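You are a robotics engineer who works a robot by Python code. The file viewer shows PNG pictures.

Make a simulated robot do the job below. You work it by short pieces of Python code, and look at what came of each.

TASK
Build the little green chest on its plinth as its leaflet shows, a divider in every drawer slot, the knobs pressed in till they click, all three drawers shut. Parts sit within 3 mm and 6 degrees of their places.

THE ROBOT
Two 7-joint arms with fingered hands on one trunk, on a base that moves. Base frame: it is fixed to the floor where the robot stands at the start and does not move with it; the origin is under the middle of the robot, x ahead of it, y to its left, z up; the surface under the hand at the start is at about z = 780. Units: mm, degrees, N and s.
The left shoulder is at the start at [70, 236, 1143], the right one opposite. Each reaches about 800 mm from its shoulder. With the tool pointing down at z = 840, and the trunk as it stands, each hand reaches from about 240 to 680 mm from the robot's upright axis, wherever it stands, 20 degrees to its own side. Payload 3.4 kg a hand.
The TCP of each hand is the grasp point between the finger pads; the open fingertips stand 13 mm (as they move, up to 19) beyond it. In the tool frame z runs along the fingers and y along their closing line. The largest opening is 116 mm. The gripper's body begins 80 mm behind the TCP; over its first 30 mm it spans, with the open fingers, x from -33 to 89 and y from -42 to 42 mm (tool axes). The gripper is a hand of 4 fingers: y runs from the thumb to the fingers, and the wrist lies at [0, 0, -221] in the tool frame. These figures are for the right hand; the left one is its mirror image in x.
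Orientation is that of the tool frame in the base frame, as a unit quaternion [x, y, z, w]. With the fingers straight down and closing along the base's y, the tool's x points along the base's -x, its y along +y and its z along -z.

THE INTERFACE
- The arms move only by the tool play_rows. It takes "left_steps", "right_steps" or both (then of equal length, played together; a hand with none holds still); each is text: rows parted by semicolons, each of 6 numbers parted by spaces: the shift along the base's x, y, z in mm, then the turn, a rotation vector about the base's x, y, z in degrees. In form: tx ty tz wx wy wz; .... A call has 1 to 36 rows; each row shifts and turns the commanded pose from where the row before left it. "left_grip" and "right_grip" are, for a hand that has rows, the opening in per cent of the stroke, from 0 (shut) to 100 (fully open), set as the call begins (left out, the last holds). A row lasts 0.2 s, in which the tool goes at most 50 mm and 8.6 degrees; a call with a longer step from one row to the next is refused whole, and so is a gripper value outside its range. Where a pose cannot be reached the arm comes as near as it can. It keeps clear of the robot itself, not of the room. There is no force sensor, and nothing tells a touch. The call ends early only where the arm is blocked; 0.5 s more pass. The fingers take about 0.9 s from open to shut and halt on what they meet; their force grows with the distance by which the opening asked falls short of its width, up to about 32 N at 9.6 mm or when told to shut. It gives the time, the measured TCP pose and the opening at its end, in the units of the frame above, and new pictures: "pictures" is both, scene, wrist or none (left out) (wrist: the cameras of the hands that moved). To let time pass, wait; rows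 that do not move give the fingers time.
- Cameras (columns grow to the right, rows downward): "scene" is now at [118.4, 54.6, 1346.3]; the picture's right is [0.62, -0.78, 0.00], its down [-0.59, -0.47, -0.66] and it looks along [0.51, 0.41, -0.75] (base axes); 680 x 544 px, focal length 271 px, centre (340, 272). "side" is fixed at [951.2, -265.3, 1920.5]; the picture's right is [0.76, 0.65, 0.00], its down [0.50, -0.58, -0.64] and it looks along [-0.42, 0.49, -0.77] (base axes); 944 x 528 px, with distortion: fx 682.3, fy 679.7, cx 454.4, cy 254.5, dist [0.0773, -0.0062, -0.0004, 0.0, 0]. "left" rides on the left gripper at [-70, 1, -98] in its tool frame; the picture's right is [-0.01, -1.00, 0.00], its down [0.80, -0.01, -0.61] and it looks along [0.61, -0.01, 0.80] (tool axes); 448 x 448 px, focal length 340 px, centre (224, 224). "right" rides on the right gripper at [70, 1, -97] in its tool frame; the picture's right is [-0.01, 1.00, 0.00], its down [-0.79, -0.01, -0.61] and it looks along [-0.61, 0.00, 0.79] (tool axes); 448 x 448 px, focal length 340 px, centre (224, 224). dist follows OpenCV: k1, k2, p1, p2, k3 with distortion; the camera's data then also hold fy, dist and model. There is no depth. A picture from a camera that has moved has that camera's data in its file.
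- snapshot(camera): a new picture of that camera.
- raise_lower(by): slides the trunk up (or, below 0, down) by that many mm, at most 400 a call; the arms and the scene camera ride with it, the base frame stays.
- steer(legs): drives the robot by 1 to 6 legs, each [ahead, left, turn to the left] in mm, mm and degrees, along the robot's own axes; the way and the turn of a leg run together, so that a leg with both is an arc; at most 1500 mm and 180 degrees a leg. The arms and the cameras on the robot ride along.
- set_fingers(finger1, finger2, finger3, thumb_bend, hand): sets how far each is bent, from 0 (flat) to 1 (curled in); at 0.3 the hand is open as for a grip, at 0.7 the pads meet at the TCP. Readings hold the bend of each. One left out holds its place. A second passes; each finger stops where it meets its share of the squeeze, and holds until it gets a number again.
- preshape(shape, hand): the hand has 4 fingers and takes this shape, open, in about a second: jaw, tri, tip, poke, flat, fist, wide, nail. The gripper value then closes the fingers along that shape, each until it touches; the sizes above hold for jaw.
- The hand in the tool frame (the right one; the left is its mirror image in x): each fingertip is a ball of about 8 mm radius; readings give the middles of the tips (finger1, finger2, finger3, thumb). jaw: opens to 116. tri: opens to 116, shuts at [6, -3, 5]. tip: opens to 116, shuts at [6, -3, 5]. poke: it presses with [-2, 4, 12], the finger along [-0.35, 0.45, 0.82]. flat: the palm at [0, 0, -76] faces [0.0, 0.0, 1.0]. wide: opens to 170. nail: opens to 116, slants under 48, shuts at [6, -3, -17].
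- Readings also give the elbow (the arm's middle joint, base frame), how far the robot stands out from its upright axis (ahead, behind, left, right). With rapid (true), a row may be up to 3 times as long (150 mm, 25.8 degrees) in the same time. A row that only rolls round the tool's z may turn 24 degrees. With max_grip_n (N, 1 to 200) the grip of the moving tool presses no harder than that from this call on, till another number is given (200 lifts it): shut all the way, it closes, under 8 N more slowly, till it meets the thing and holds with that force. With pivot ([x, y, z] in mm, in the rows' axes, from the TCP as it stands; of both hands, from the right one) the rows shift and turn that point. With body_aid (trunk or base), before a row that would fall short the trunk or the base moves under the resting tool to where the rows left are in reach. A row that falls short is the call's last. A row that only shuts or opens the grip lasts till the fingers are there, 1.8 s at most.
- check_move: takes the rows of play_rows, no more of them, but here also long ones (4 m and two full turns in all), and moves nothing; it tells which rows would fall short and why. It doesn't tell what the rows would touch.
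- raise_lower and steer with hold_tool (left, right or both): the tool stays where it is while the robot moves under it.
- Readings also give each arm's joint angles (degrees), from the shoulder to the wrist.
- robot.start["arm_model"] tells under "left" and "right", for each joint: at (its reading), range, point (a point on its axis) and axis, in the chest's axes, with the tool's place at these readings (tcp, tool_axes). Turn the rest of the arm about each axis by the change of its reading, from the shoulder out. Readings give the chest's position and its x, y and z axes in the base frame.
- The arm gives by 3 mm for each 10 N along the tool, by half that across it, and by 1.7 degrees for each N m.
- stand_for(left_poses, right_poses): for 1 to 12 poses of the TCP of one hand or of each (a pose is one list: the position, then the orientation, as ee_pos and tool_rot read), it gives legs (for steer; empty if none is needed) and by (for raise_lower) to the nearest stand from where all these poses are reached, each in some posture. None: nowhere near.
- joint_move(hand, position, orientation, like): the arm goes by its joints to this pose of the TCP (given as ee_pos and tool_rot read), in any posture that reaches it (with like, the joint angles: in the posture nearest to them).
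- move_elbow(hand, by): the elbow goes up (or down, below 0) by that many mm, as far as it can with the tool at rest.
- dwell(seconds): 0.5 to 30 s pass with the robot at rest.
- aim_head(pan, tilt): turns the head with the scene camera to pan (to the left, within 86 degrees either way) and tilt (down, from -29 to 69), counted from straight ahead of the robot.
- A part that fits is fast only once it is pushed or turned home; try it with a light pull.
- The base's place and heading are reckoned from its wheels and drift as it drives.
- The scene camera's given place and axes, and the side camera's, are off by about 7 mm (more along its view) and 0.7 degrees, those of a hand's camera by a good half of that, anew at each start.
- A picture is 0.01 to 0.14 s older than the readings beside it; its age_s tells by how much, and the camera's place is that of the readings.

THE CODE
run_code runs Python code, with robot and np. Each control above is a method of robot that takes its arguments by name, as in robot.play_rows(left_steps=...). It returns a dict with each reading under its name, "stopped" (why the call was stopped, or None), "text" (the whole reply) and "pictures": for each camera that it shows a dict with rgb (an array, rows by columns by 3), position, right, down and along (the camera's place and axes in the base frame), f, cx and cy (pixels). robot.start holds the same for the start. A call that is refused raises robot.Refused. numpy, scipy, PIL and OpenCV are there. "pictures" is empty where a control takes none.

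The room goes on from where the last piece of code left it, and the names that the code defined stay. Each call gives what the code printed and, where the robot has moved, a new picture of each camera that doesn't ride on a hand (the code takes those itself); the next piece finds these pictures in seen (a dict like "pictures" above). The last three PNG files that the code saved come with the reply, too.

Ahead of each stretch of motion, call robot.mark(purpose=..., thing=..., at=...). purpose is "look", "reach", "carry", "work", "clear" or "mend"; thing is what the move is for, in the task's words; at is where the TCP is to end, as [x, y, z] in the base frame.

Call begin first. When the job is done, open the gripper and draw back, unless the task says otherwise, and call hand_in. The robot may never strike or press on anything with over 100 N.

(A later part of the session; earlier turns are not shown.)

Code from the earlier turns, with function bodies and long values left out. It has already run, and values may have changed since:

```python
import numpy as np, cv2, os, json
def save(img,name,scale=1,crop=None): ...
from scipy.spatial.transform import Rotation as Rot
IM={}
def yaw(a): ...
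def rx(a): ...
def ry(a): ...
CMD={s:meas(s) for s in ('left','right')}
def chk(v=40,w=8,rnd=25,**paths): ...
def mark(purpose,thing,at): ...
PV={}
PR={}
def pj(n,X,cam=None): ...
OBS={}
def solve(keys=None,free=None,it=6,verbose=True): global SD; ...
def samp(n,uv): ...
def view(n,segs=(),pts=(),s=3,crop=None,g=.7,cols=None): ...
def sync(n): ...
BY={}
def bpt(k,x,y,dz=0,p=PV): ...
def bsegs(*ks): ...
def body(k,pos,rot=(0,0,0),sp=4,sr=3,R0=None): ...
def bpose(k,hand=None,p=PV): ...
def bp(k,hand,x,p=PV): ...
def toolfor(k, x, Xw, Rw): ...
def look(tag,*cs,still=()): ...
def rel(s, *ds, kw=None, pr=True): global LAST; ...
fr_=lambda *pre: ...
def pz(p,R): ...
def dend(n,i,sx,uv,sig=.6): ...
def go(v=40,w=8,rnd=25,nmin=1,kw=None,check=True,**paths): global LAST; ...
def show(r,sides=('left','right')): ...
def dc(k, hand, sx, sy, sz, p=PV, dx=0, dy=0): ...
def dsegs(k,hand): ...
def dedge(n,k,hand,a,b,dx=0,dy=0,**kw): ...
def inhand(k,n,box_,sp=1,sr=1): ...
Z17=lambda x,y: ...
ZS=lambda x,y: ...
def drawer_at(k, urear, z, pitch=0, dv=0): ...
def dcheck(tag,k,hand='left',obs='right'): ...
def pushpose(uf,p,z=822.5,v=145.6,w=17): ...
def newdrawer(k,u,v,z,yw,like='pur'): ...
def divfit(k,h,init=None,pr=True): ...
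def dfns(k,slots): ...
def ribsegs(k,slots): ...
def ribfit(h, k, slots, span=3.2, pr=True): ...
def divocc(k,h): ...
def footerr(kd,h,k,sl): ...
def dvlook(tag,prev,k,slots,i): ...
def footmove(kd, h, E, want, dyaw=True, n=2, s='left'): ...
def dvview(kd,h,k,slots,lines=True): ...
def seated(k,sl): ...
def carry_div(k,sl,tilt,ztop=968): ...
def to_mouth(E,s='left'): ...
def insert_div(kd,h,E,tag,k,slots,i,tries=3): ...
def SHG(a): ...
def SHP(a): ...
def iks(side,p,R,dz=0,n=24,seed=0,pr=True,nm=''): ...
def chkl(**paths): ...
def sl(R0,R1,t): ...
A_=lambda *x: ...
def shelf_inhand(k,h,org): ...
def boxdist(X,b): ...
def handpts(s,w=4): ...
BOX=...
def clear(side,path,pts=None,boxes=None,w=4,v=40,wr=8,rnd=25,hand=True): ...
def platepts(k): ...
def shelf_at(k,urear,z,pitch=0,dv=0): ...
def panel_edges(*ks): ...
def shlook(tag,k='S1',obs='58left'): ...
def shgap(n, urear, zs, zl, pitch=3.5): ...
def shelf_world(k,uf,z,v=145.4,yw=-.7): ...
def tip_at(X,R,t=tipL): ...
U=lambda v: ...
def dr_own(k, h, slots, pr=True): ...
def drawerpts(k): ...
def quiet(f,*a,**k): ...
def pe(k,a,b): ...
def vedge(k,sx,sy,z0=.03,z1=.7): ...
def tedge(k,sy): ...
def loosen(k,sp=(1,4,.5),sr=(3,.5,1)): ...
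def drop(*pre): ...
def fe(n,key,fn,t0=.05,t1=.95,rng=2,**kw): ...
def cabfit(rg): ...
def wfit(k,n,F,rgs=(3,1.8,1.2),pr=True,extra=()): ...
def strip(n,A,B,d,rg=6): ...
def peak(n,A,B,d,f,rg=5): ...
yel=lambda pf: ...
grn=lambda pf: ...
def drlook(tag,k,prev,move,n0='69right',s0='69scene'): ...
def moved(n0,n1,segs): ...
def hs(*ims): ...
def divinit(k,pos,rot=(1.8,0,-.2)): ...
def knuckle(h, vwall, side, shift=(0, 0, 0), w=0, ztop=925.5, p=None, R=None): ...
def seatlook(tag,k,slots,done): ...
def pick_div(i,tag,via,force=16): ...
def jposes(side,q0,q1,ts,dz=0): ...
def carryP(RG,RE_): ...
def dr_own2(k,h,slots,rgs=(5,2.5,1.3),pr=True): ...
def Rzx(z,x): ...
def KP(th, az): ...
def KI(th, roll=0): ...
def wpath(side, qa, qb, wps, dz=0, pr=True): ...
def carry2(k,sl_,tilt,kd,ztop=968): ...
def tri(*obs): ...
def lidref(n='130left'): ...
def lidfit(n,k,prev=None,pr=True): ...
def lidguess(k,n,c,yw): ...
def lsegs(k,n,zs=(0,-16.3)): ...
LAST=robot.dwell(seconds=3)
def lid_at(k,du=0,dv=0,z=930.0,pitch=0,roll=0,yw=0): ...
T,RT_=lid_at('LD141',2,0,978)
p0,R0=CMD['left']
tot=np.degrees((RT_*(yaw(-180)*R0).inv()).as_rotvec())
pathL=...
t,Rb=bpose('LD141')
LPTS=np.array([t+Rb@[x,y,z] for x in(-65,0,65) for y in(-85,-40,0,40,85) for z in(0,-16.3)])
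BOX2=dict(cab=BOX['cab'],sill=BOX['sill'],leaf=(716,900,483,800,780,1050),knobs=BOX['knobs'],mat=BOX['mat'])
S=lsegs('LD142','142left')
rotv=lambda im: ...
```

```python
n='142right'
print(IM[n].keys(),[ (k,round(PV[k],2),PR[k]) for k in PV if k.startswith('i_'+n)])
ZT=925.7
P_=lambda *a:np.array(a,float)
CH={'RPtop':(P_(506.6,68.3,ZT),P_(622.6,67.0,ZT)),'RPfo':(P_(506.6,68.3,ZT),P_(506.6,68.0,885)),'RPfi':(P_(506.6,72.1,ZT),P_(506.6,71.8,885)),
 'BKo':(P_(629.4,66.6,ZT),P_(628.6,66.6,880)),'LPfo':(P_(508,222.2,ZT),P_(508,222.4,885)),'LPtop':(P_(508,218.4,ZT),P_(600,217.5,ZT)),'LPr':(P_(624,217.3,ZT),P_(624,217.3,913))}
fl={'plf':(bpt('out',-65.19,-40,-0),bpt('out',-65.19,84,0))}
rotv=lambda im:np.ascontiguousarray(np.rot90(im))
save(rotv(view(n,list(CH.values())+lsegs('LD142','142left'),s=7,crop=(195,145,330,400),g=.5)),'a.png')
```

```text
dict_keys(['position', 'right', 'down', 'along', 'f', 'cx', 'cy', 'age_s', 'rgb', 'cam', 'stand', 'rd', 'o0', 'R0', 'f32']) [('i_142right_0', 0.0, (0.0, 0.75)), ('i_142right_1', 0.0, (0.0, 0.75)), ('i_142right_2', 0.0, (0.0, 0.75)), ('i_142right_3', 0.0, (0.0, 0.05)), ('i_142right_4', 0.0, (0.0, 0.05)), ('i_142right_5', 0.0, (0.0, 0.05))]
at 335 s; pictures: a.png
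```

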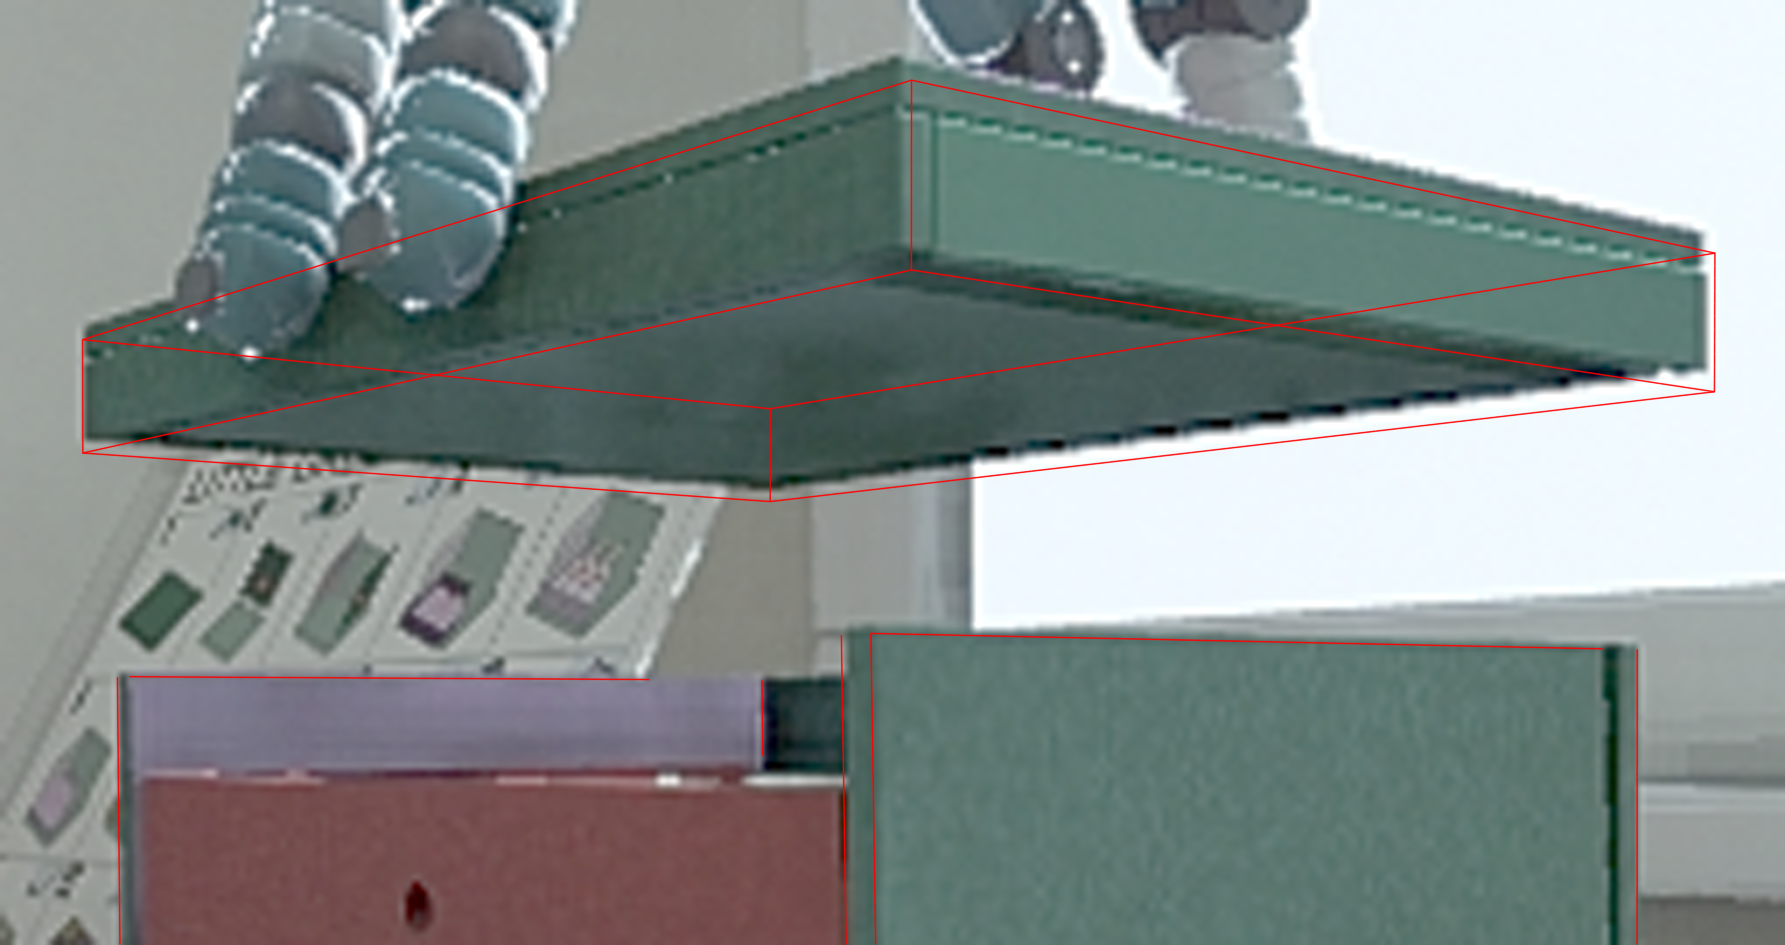

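```python
def camfit(n):
    for rg in (2,1.2):
        for k,(A,C) in CH.items():
            if k!='RPfo': fe(n,'ch'+k,lambda p,A=A,C=C:(A,C),rng=rg,minlen=4,t0=.1,t1=.9)
        solve([q for q in OBS if q[0]==n and str(q[1]).startswith('ch')],fr_('i_'+n+'_'),verbose=False)
    print('cam',np.array([PV[f'i_{n}_{i}'] for i in range(6)]).round(2),[(q[1],float(np.abs(OBS[q](PV)).max().round(1))) for q in OBS if q[0]==n and str(q[1]).startswith('ch')])
camfit(n)
la,lb,lh=65.03,84.9,16.3
LFE={'tf':([-la,-lb,0],[-la,-30,0]),'tr':([-la,-lb,0],[la,-lb,0]),'bl':([-la+8,lb,-lh],[la-10,lb,-lh]),'bb':([la,lb-40,-lh],[la,-lb+20,-lh]),'br':([-la,-lb,-lh],[la,-lb,-lh]),
 'vFL':([-la,lb,-1],[-la,lb,-lh+1]),'vFR':([-la,-lb,-5],[-la,-lb,-lh+1]),'vRR':([la,-lb,-1],[la,-lb,-lh+1])}
def lidworld(k,kh,nl,n,d0=(0,0,0),F=LFE,rgs=(2.5,1.5,1.2)):
    t,R=bpose(kh,nl);R=R@yaw(180).as_matrix();body(k,t+d0,rot=np.degrees(Rot.from_matrix(R).as_rotvec()),sp=1.5,sr=.15)
    print('by left',t.round(2),np.degrees(Rot.from_matrix(R).as_rotvec()).round(2))
    wfit(k,n,F,rgs=rgs)
    t,R=bpose(k);c=bpt('out',0,0);print('vs plinth',(t-c)[:2].round(2),'yaw',round(PV[k+'.r2']-PV['flo.y'],2),'bottom corners FL FR RL RR',np.array([bp(k,None,[sx*la,sy*lb,-lh])[2]-ZT for sx in(-1,1) for sy in(1,-1)]).round(1))
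lidworld('LW142','LD142','142left',n,d0=(-.5,0,2))
save(rotv(view(n,list(CH.values())+lsegs('LW142',None),s=7,crop=(195,145,330,400),g=.5)),'a.png')
# profiles across the grooves on the underside
import matplotlib;matplotlib.use('Agg');import matplotlib.pyplot as plt
fig,ax=plt.subplots(1,3,figsize=(16,4))
def prof(A,C,d,L=22):
    o=np.arange(-4,L,.25);X=np.linspace(A,C,60)[:,None]+o[None,:,None]*np.asarray(d,float);t,R=bpose('LW142');return o,samp(n,pj(n,t+X@R.T)).mean(0).sum(-1)
for a_,(A,C,d,nm) in zip(ax,(([-50,-lb,-lh],[20,-lb,-lh],[0,1,0],'right'),([la,-60,-lh],[la,20,-lh],[-1,0,0],'rear'),([-la,-60,-lh],[-la,0,-lh],[1,0,0],'front'))):
    o,g=prof(np.array(A,float),np.array(C,float),d);a_.plot(o,g);a_.set_title(nm);a_.grid();a_.set_ylim(0,220)
fig.savefig('b.png')
```

```text
cam [-0.3  -0.05 -0.52 -0.02  0.01  0.01] [('chRPtop', 0.2), ('chRPfi', 0.5), ('chBKo', 0.3), ('chLPfo', 0.2), ('chLPtop', 0.5), ('chLPr', 0.5)]
by left [571.65 145.78 973.37] [ 0.53  0.35 -0.64]
LW142 [572.19 147.43 975.33] [ 0.45  0.29 -0.77] [('tf', 0.5), ('tr', 1.0), ('bl', 0.5), ('bb', 0.5), ('br', 0.3), ('vFL', 0.6), ('vFR', 0.1), ('vRR', 0.9)]
vs plinth [4.13 2.64] yaw -0.04 bottom corners FL FR RL RR [34.3 33.  33.7 32.3]
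Traceback (most recent call last):
  File "code247", line 19, in <module>
    import matplotlib;matplotlib.use('Agg');import matplotlib.pyplot as plt
    ^^^^^^^^^^^^^^^^^
ModuleNotFoundError: No module named 'matplotlib'
at 335 s; pictures: a.png
```

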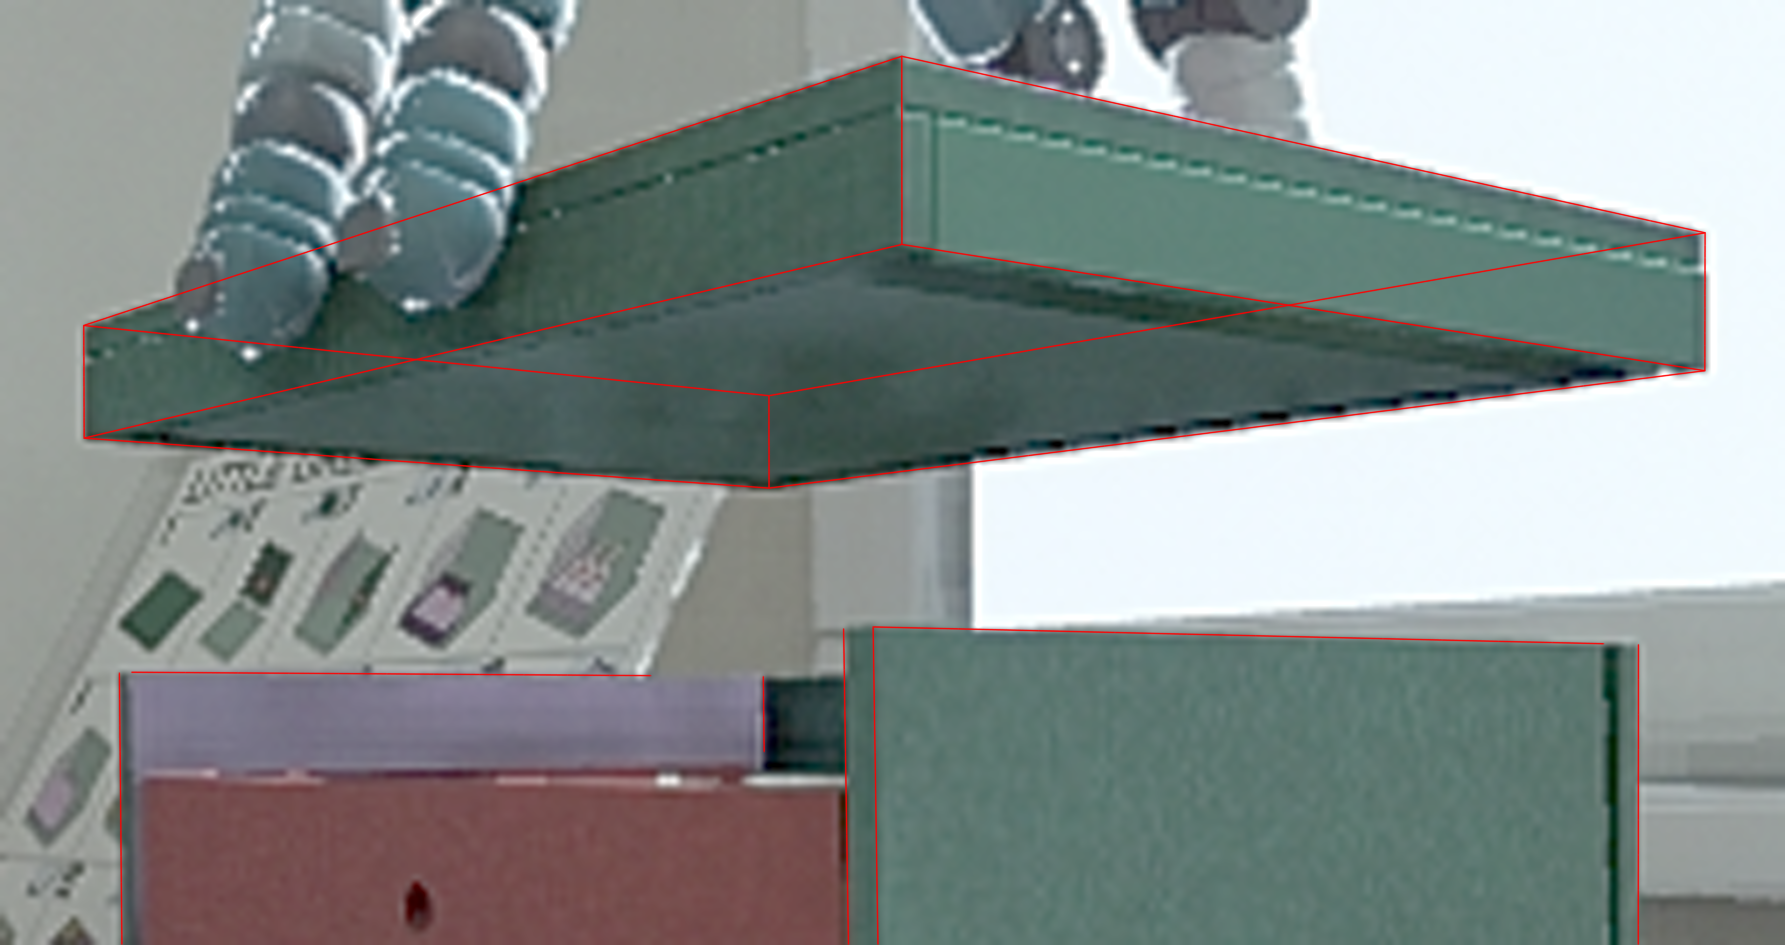

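```python
def prof(A,C,d,L=22):
    o=np.arange(-4,L,1.);X=np.linspace(A,C,60)[:,None]+o[None,:,None]*np.asarray(d,float);t,R=bpose('LW142');return o,samp(n,pj(n,t+X@R.T)).mean(0).sum(-1)
for (A,C,d,nm) in (([-50,-lb,-lh],[20,-lb,-lh],[0,1,0],'right'),([la,-60,-lh],[la,20,-lh],[-1,0,0],'rear'),([-la,-60,-lh],[-la,0,-lh],[1,0,0],'front')):
    o,g=prof(np.array(A,float),np.array(C,float),d);print(nm,dict(zip(o.astype(int).tolist(),g.round().astype(int).tolist())))
look('142','side')
print(np.array(IM['129scene']['position'])-IM['142scene']['position'] if '129scene' in IM else 'no 129scene', [k for k in IM if k.endswith('scene')][-4:])
TOPS=[(P_(506.6,68.3,ZT),P_(622.6,67.0,ZT)),(P_(508,222.2,ZT),P_(624,221.3,ZT)),(P_(629.4,66.6,ZT),P_(630.6,222.5,ZT)),(P_(508,222.2,ZT),P_(508,222.8,803.5)),(P_(506.6,68.3,ZT),P_(506.6,67.6,803.5))]
save(hs(view('134scene',TOPS+bsegs('out'),s=8,crop=(285,240,412,372),g=.6),view('142scene',TOPS[3:]+bsegs('out')+lsegs('LW142',None),s=7,crop=(285,240,412,372),g=.6)),'a.png')
```

```text
right {-4: 170, -3: 177, -2: 171, -1: 145, 0: 112, 1: 89, 2: 83, 3: 83, 4: 75, 5: 59, 6: 46, 7: 42, 8: 46, 9: 51, 10: 52, 11: 48, 12: 42, 13: 41, 14: 49, 15: 65, 16: 81, 17: 92, 18: 95, 19: 92, 20: 88, 21: 86}
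rear {-4: 654, -3: 585, -2: 506, -1: 421, 0: 335, 1: 254, 2: 185, 3: 127, 4: 82, 5: 50, 6: 31, 7: 22, 8: 21, 9: 27, 10: 36, 11: 48, 12: 60, 13: 70, 14: 79, 15: 84, 16: 86, 17: 86, 18: 85, 19: 82, 20: 80, 21: 77}
front {-4: 66, -3: 66, -2: 64, -1: 65, 0: 70, 1: 79, 2: 83, 3: 81, 4: 75, 5: 74, 6: 83, 7: 94, 8: 101, 9: 101, 10: 97, 11: 95, 12: 94, 13: 94, 14: 93, 15: 92, 16: 90, 17: 89, 18: 89, 19: 88, 20: 87, 21: 86}
no 129scene ['128scene', '132scene', '134scene', '142scene']
at 335 s; pictures: a.png
```

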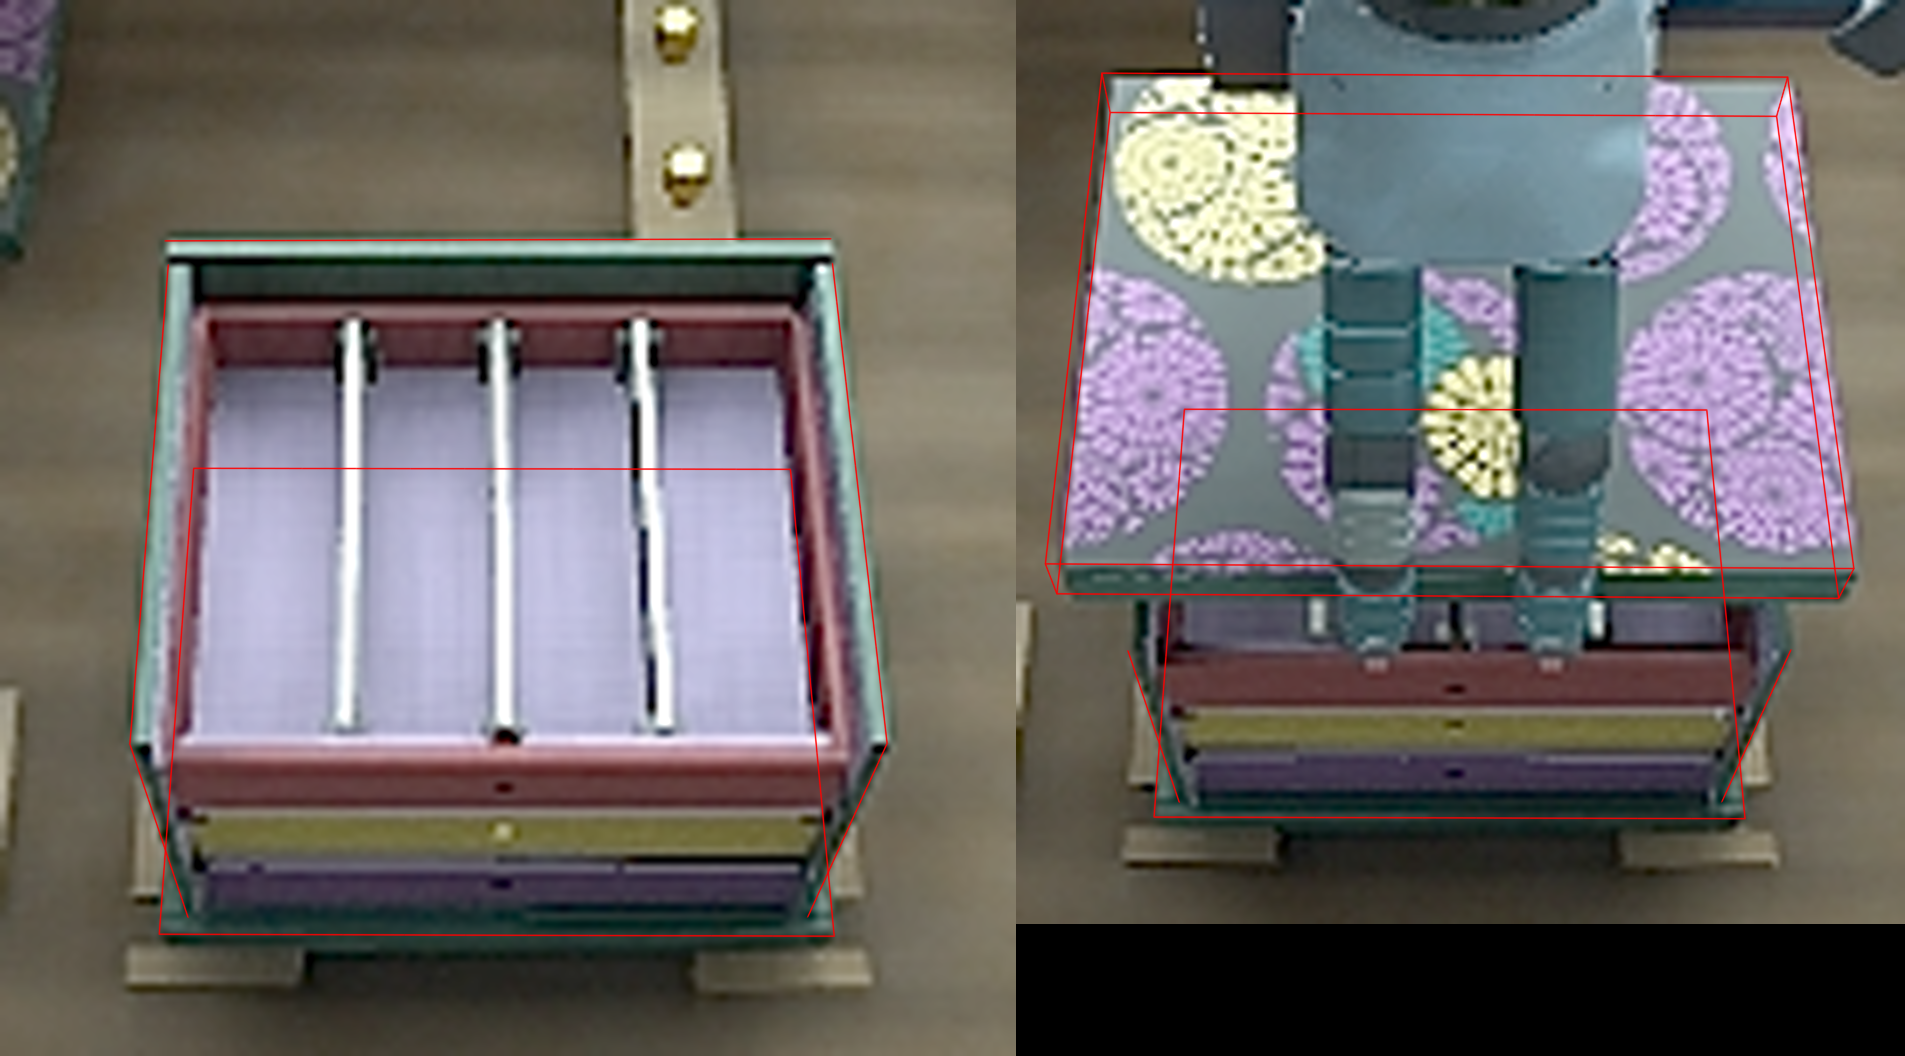

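```python
rel('left',(-.8,-.7,-8,-.15,.3,0),(-.8,-.7,-13,-.2,.35,0),(-.3,-.3,-6.5,-.1,.2,0),(0,0,-2.3))
look('143','left','right','scene',still={'right':'142right'});lidfit('143left','LD143','LD142')
print(np.array([bp('LD143',None,[sx*65,sy*19,0])[2] for sx in(-1,1) for sy in(-1,1)]).round(2),LAST['time'])
n='143right'
for i in range(6): PV[f'i_{n}_{i}']=PV[f'i_142right_{i}']
LFE2={k:v for k,v in LFE.items() if k not in('bl','bb')}
LFE2['tr']=([-la,-lb,0],[la,-lb,0])
lidworld('LW143','LD143','143left',n,d0=(0,.8,1.5),F=LFE2)
save(np.vstack([rotv(view(n,list(CH.values())+lsegs('LW143',None),s=7,crop=(205,145,285,400),g=.5)),rotv(view(n,s=7,crop=(205,145,285,400),g=.5))]),'a.png')
save(view('143scene',TOPS[3:]+bsegs('out')+lsegs('LW143',None),s=8,crop=(285,250,412,372),g=.6),'b.png')
```

```text
left [568.4 142.5 943.9] err [1.1 0.  0.5] rot [-0.   0.2 -0.3] w 128.7 q [ 82  10 -83 104 -95  97 -94] 
143left in hand [ 0.55  0.81 -3.16] tilt [-0.02 -0.   -1.  ] world [569.5 143.8 946.9] [  1.44  -0.13 179.21] res 0.02 397
[-3.56 -2.93 -3.39 -2.76] 336.4
by left [569.5  143.78 946.92] [ 0.09  0.92 -0.78]
LW143 [569.67 145.28 947.46] [ 0.12  0.97 -0.91] [('tf', 1.0), ('tr', 0.5), ('br', 0.9), ('vFL', 0.6), ('vFR', 0.5), ('vRR', 0.2)]
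vs plinth [1.62 0.49] yaw -0.18 bottom corners FL FR RL RR [6.7 6.4 4.5 4.2]
at 336 s; pictures: scene, side, a.png, b.png
```

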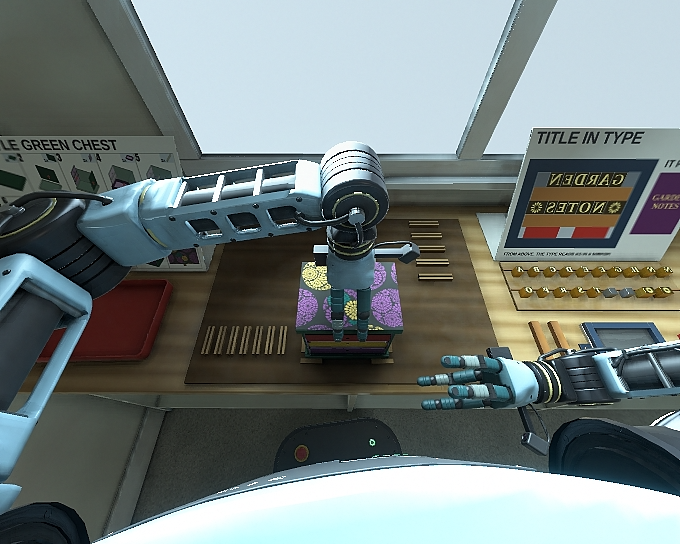

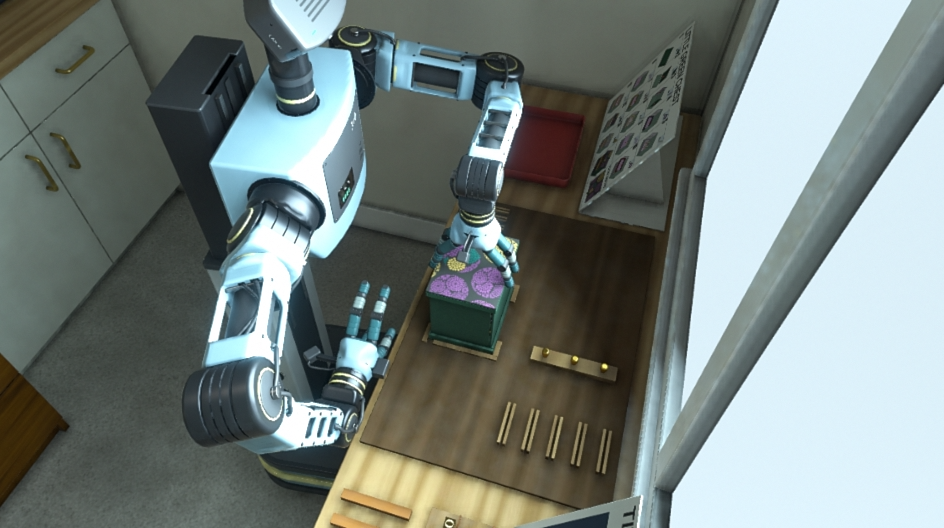

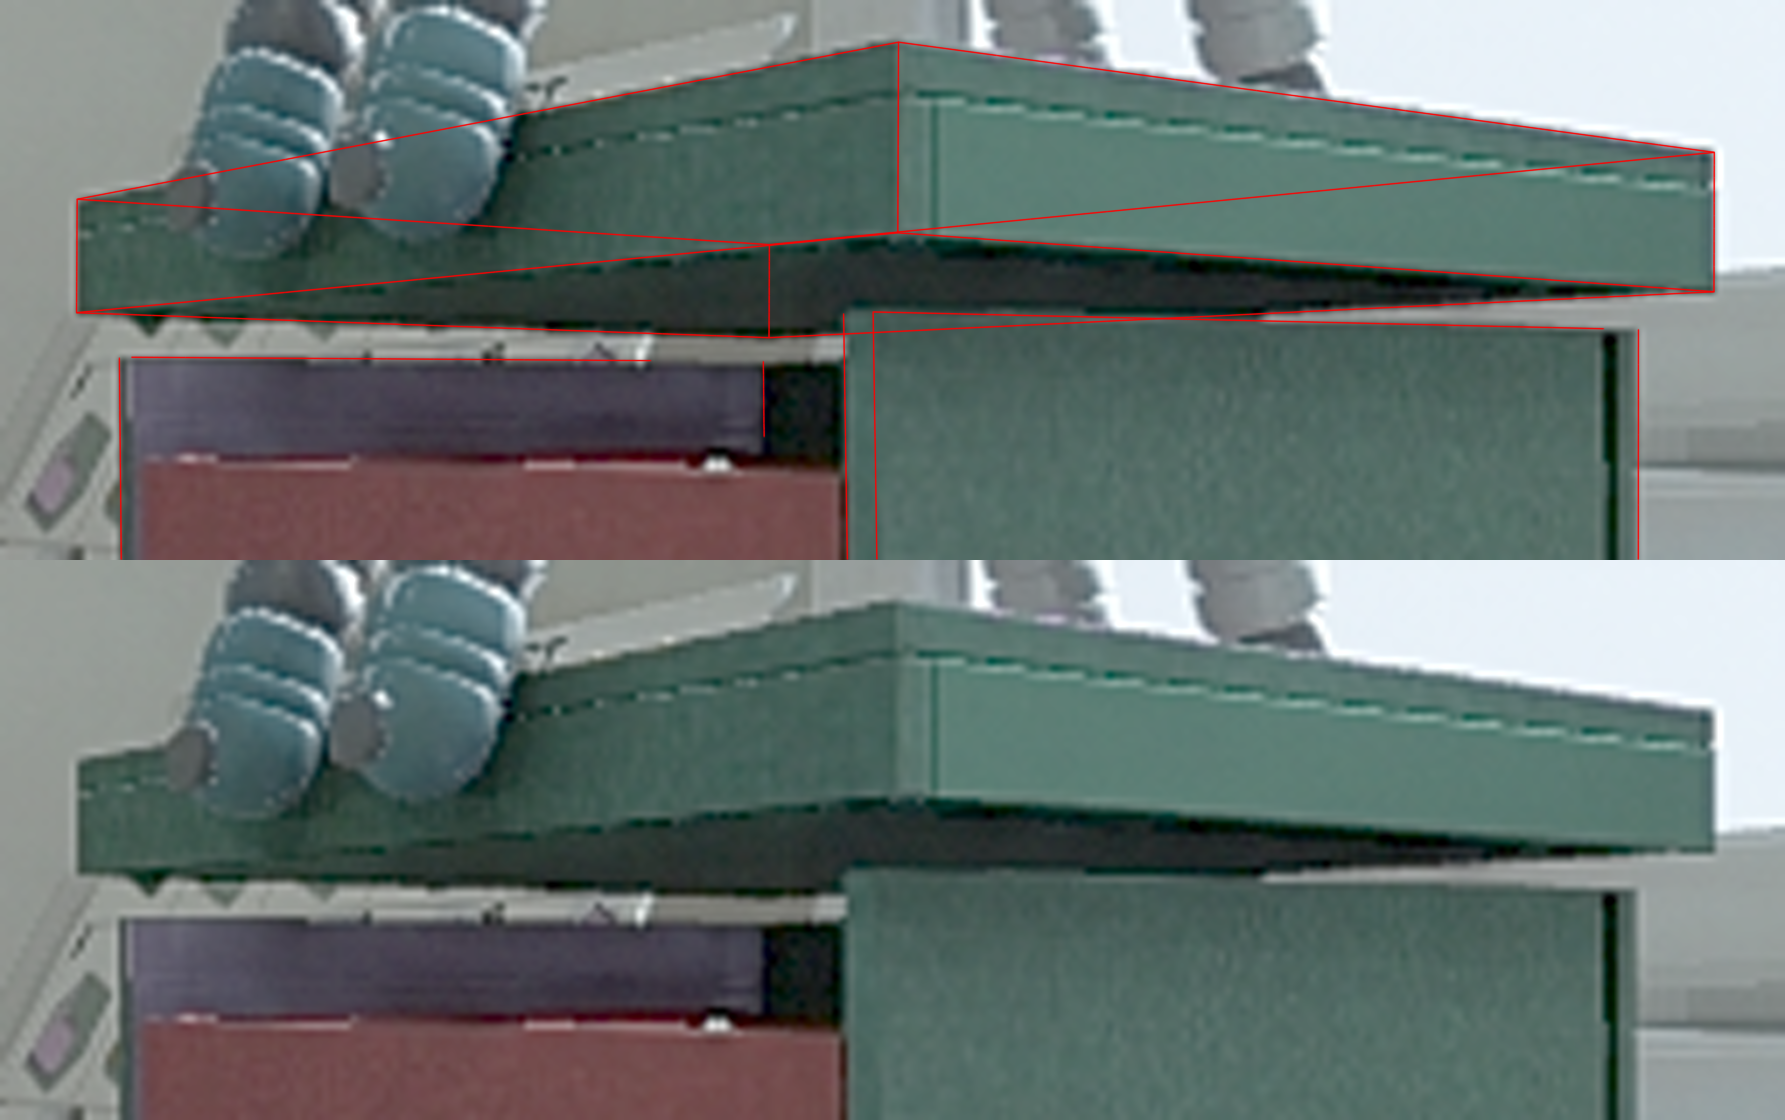

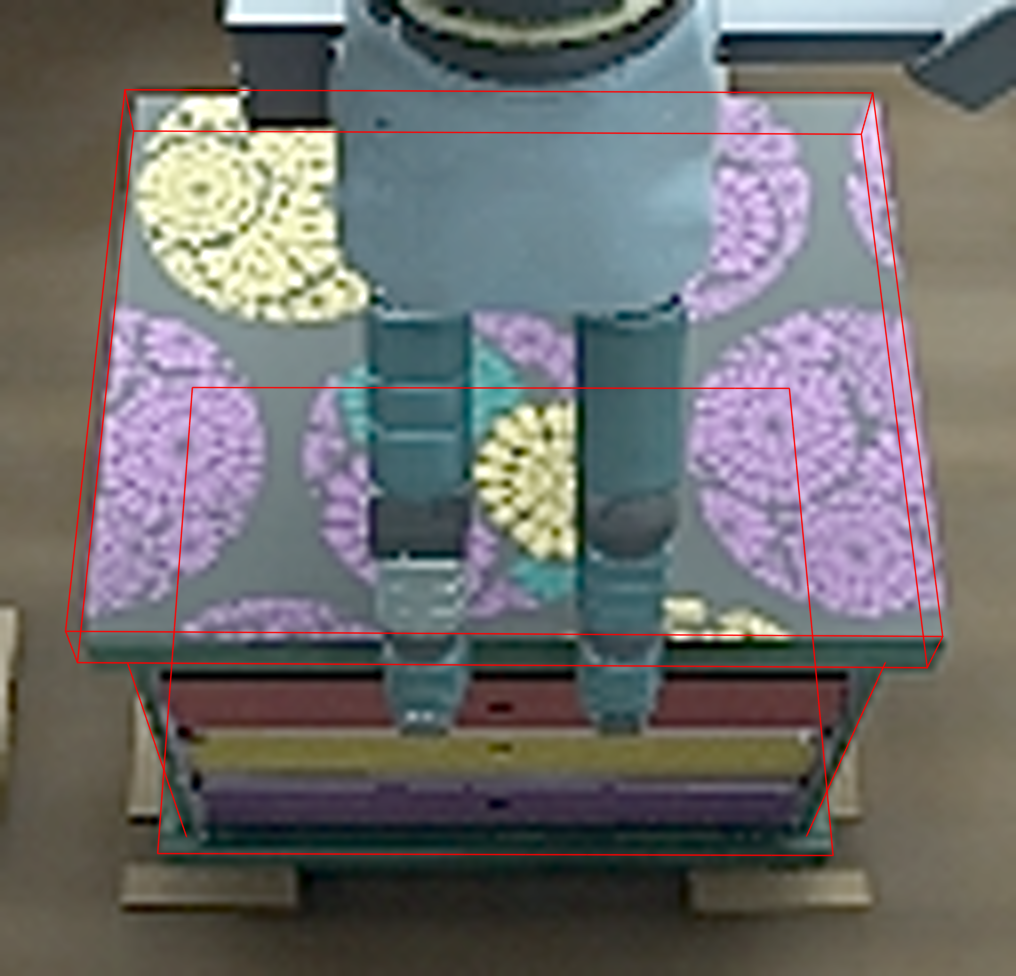

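```python
mark('work','lid',lid_at('LD143')[0])
rel('left',(0,0,-3.2,-.05,.25,.05),(0,0,-3.0,-.05,.25,.05),(-.9,0,-.2),(-.9,0,-.3),(0,0,-2,0,-.4,0),(0,0,-2,0,-.5,0),(0,0,-2,0,-.4,0))
def lidlook(tag,prev,ref='142right'):
    global n
    look(tag,'left','right','scene',still={'right':ref});lidfit(tag+'left','LD'+tag,prev)
    print(np.array([bp('LD'+tag,None,[sx*65,sy*19,0])[2] for sx in(-1,1) for sy in(-1,1)]).round(2),LAST['time'])
    n=tag+'right'
    for i in range(6): PV[f'i_{n}_{i}']=PV[f'i_{ref}_{i}']
    lidworld('LW'+tag,'LD'+tag,tag+'left',n,d0=(0,.8,1),F=LFE2)
    save(np.vstack([rotv(view(n,list(CH.values())+lsegs('LW'+tag,None),s=7,crop=(195,145,275,400),g=.5)),rotv(view(n,s=7,crop=(195,145,275,400),g=.5))]),'a.png')
lidlook('144','LD143')
```

```text
left [566.9 142.2 930.2] err [ 1.4 -0.2 -0.5] rot [ 0.2  0.1 -0.2] w 127.9 q [ 82  10 -84 104 -97  96 -94] 
144left in hand [ 0.67  0.82 -2.59] tilt [-0.07 -0.   -1.  ] world [567.8 143.3 934.1] [  0.1   -4.8  179.44] res 0.02 397
[-3.94 -1.47 -3.72 -1.24] 338.4
by left [567.82 143.28 934.13] [ 3.07  0.06 -0.5 ]
LW144 [568.61 145.37 934.83] [ 3.05  0.12 -0.71] [('tf', 1.3), ('tr', 0.0), ('br', 0.3), ('vFL', 0.6), ('vFR', 0.5), ('vRR', 0.3)]
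vs plinth [0.56 0.58] yaw 0.02 bottom corners FL FR RL RR [ -2.5 -11.5  -2.8 -11.8]
at 338 s; pictures: scene, side, a.png
```

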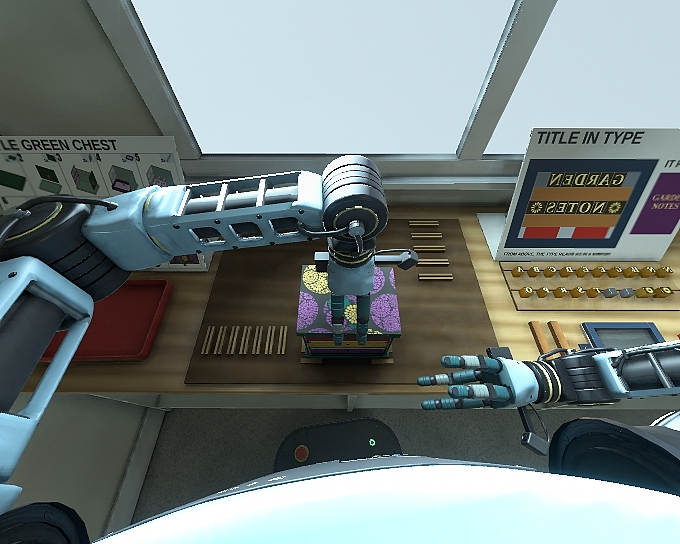

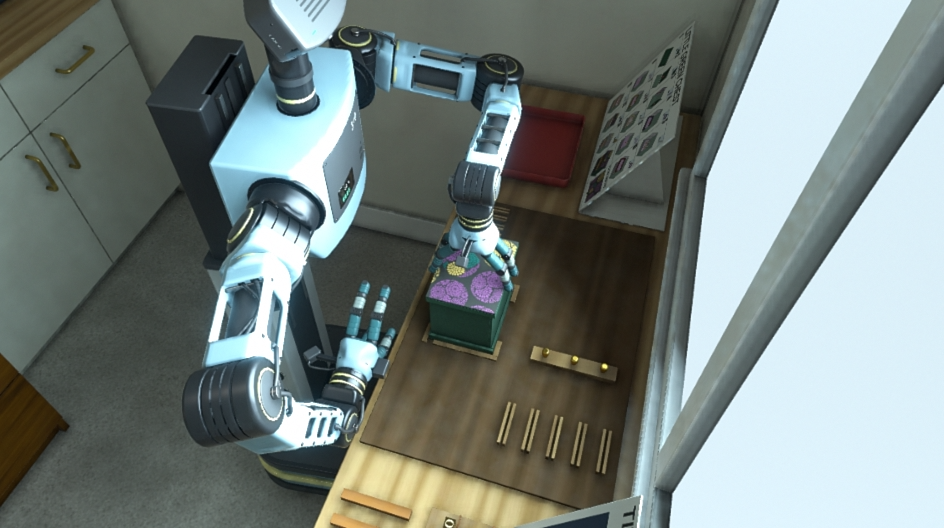

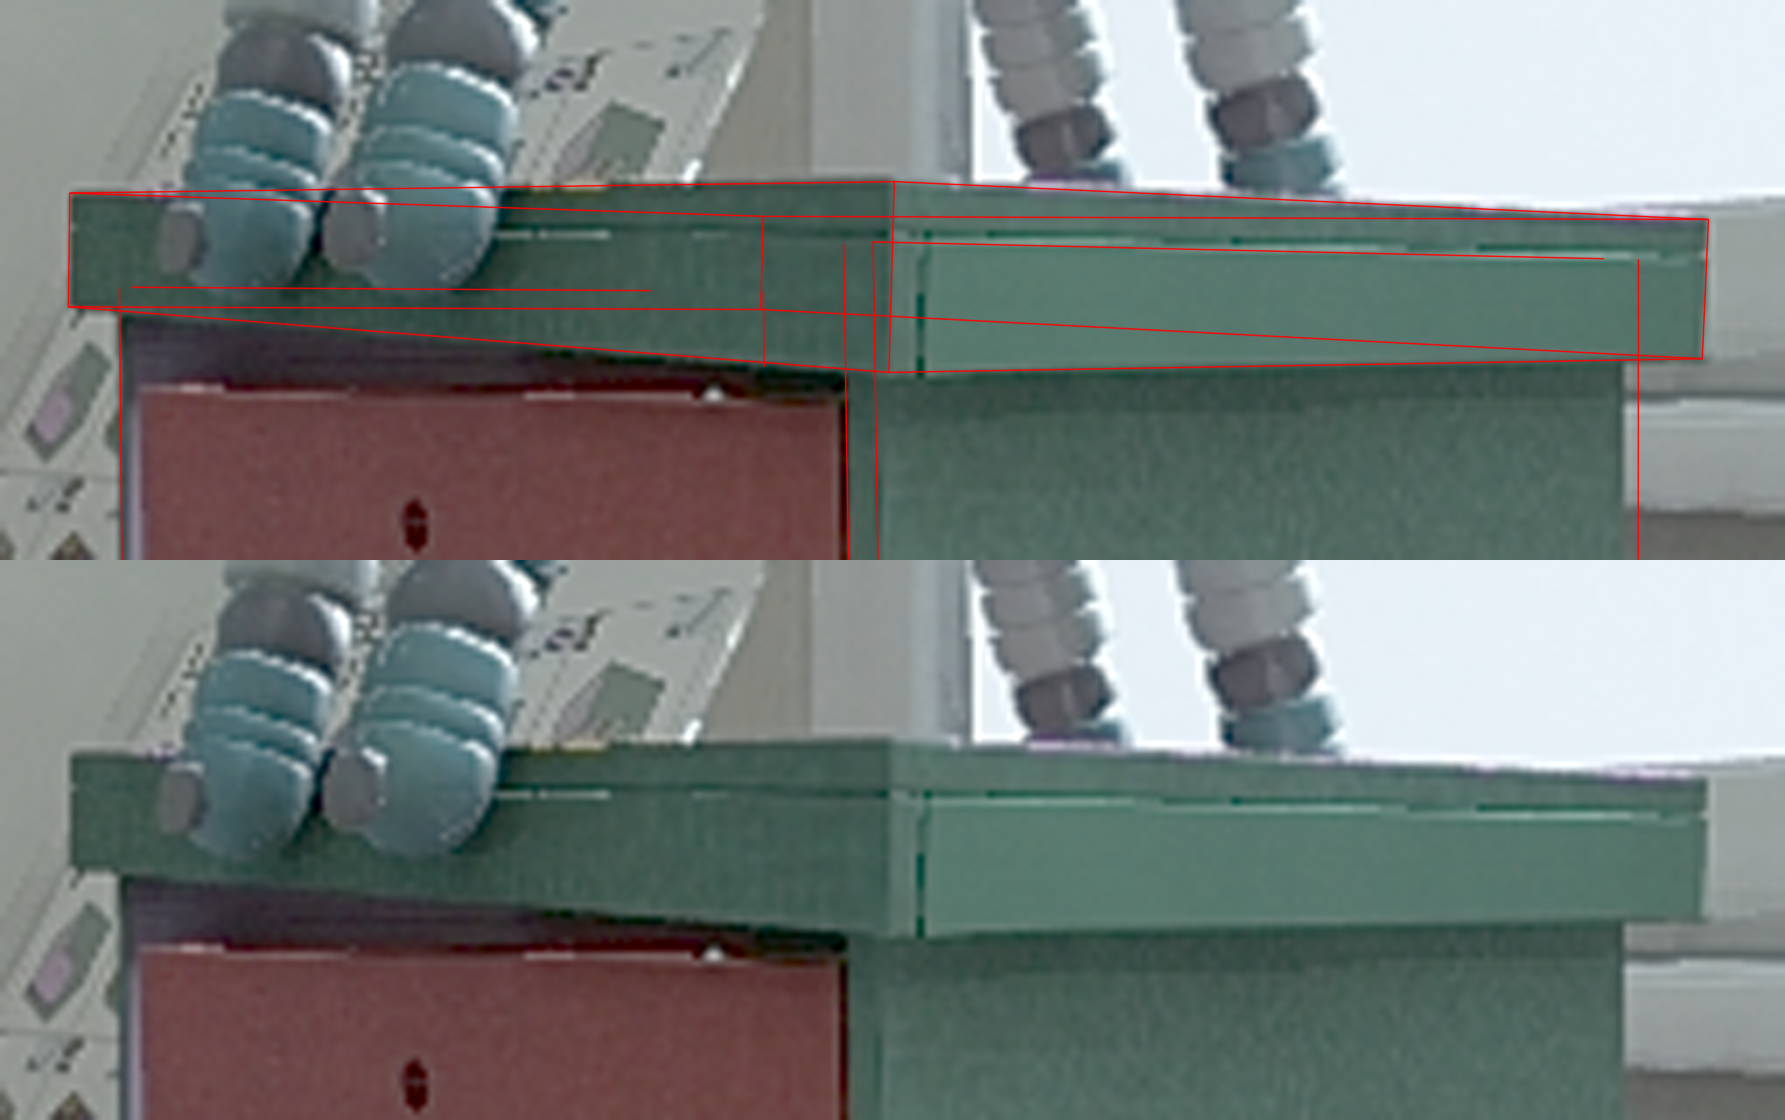

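```python
rel('left',(0,-.8,-.4,-.3,0,0),(0,-.7,-1.3,-.4,0,0),(0,0,-1.5,-.4,0,0),(0,0,-1.2,-.3,0,0))
lidlook('145','LD144')
```

```text
left [566.1 142.3 926.9] err [0.5 1.3 0.6] rot [ 0.4 -0.  -0.1] w 127.8 q [ 81  11 -84 105 -98  94 -94] 
145left in hand [ 0.9   0.87 -2.54] tilt [-0.04 -0.   -1.  ] world [567.  143.8 929.6] [  0.09  -0.03 179.5 ] res 0.02 397
[-3.44 -1.97 -3.12 -1.64] 339.7
by left [567.04 143.79 929.64] [ 0.02  0.06 -0.5 ]
LW145 [568.42 144.91 930.42] [ 0.    0.05 -0.58] [('tf', 1.0), ('tr', 0.1), ('br', 0.8), ('vFL', 0.4), ('vFR', 0.2), ('vRR', 0.7)]
vs plinth [0.36 0.12] yaw 0.15 bottom corners FL FR RL RR [-11.5 -11.5 -11.6 -11.6]
at 340 s; pictures: scene, side, a.png
```

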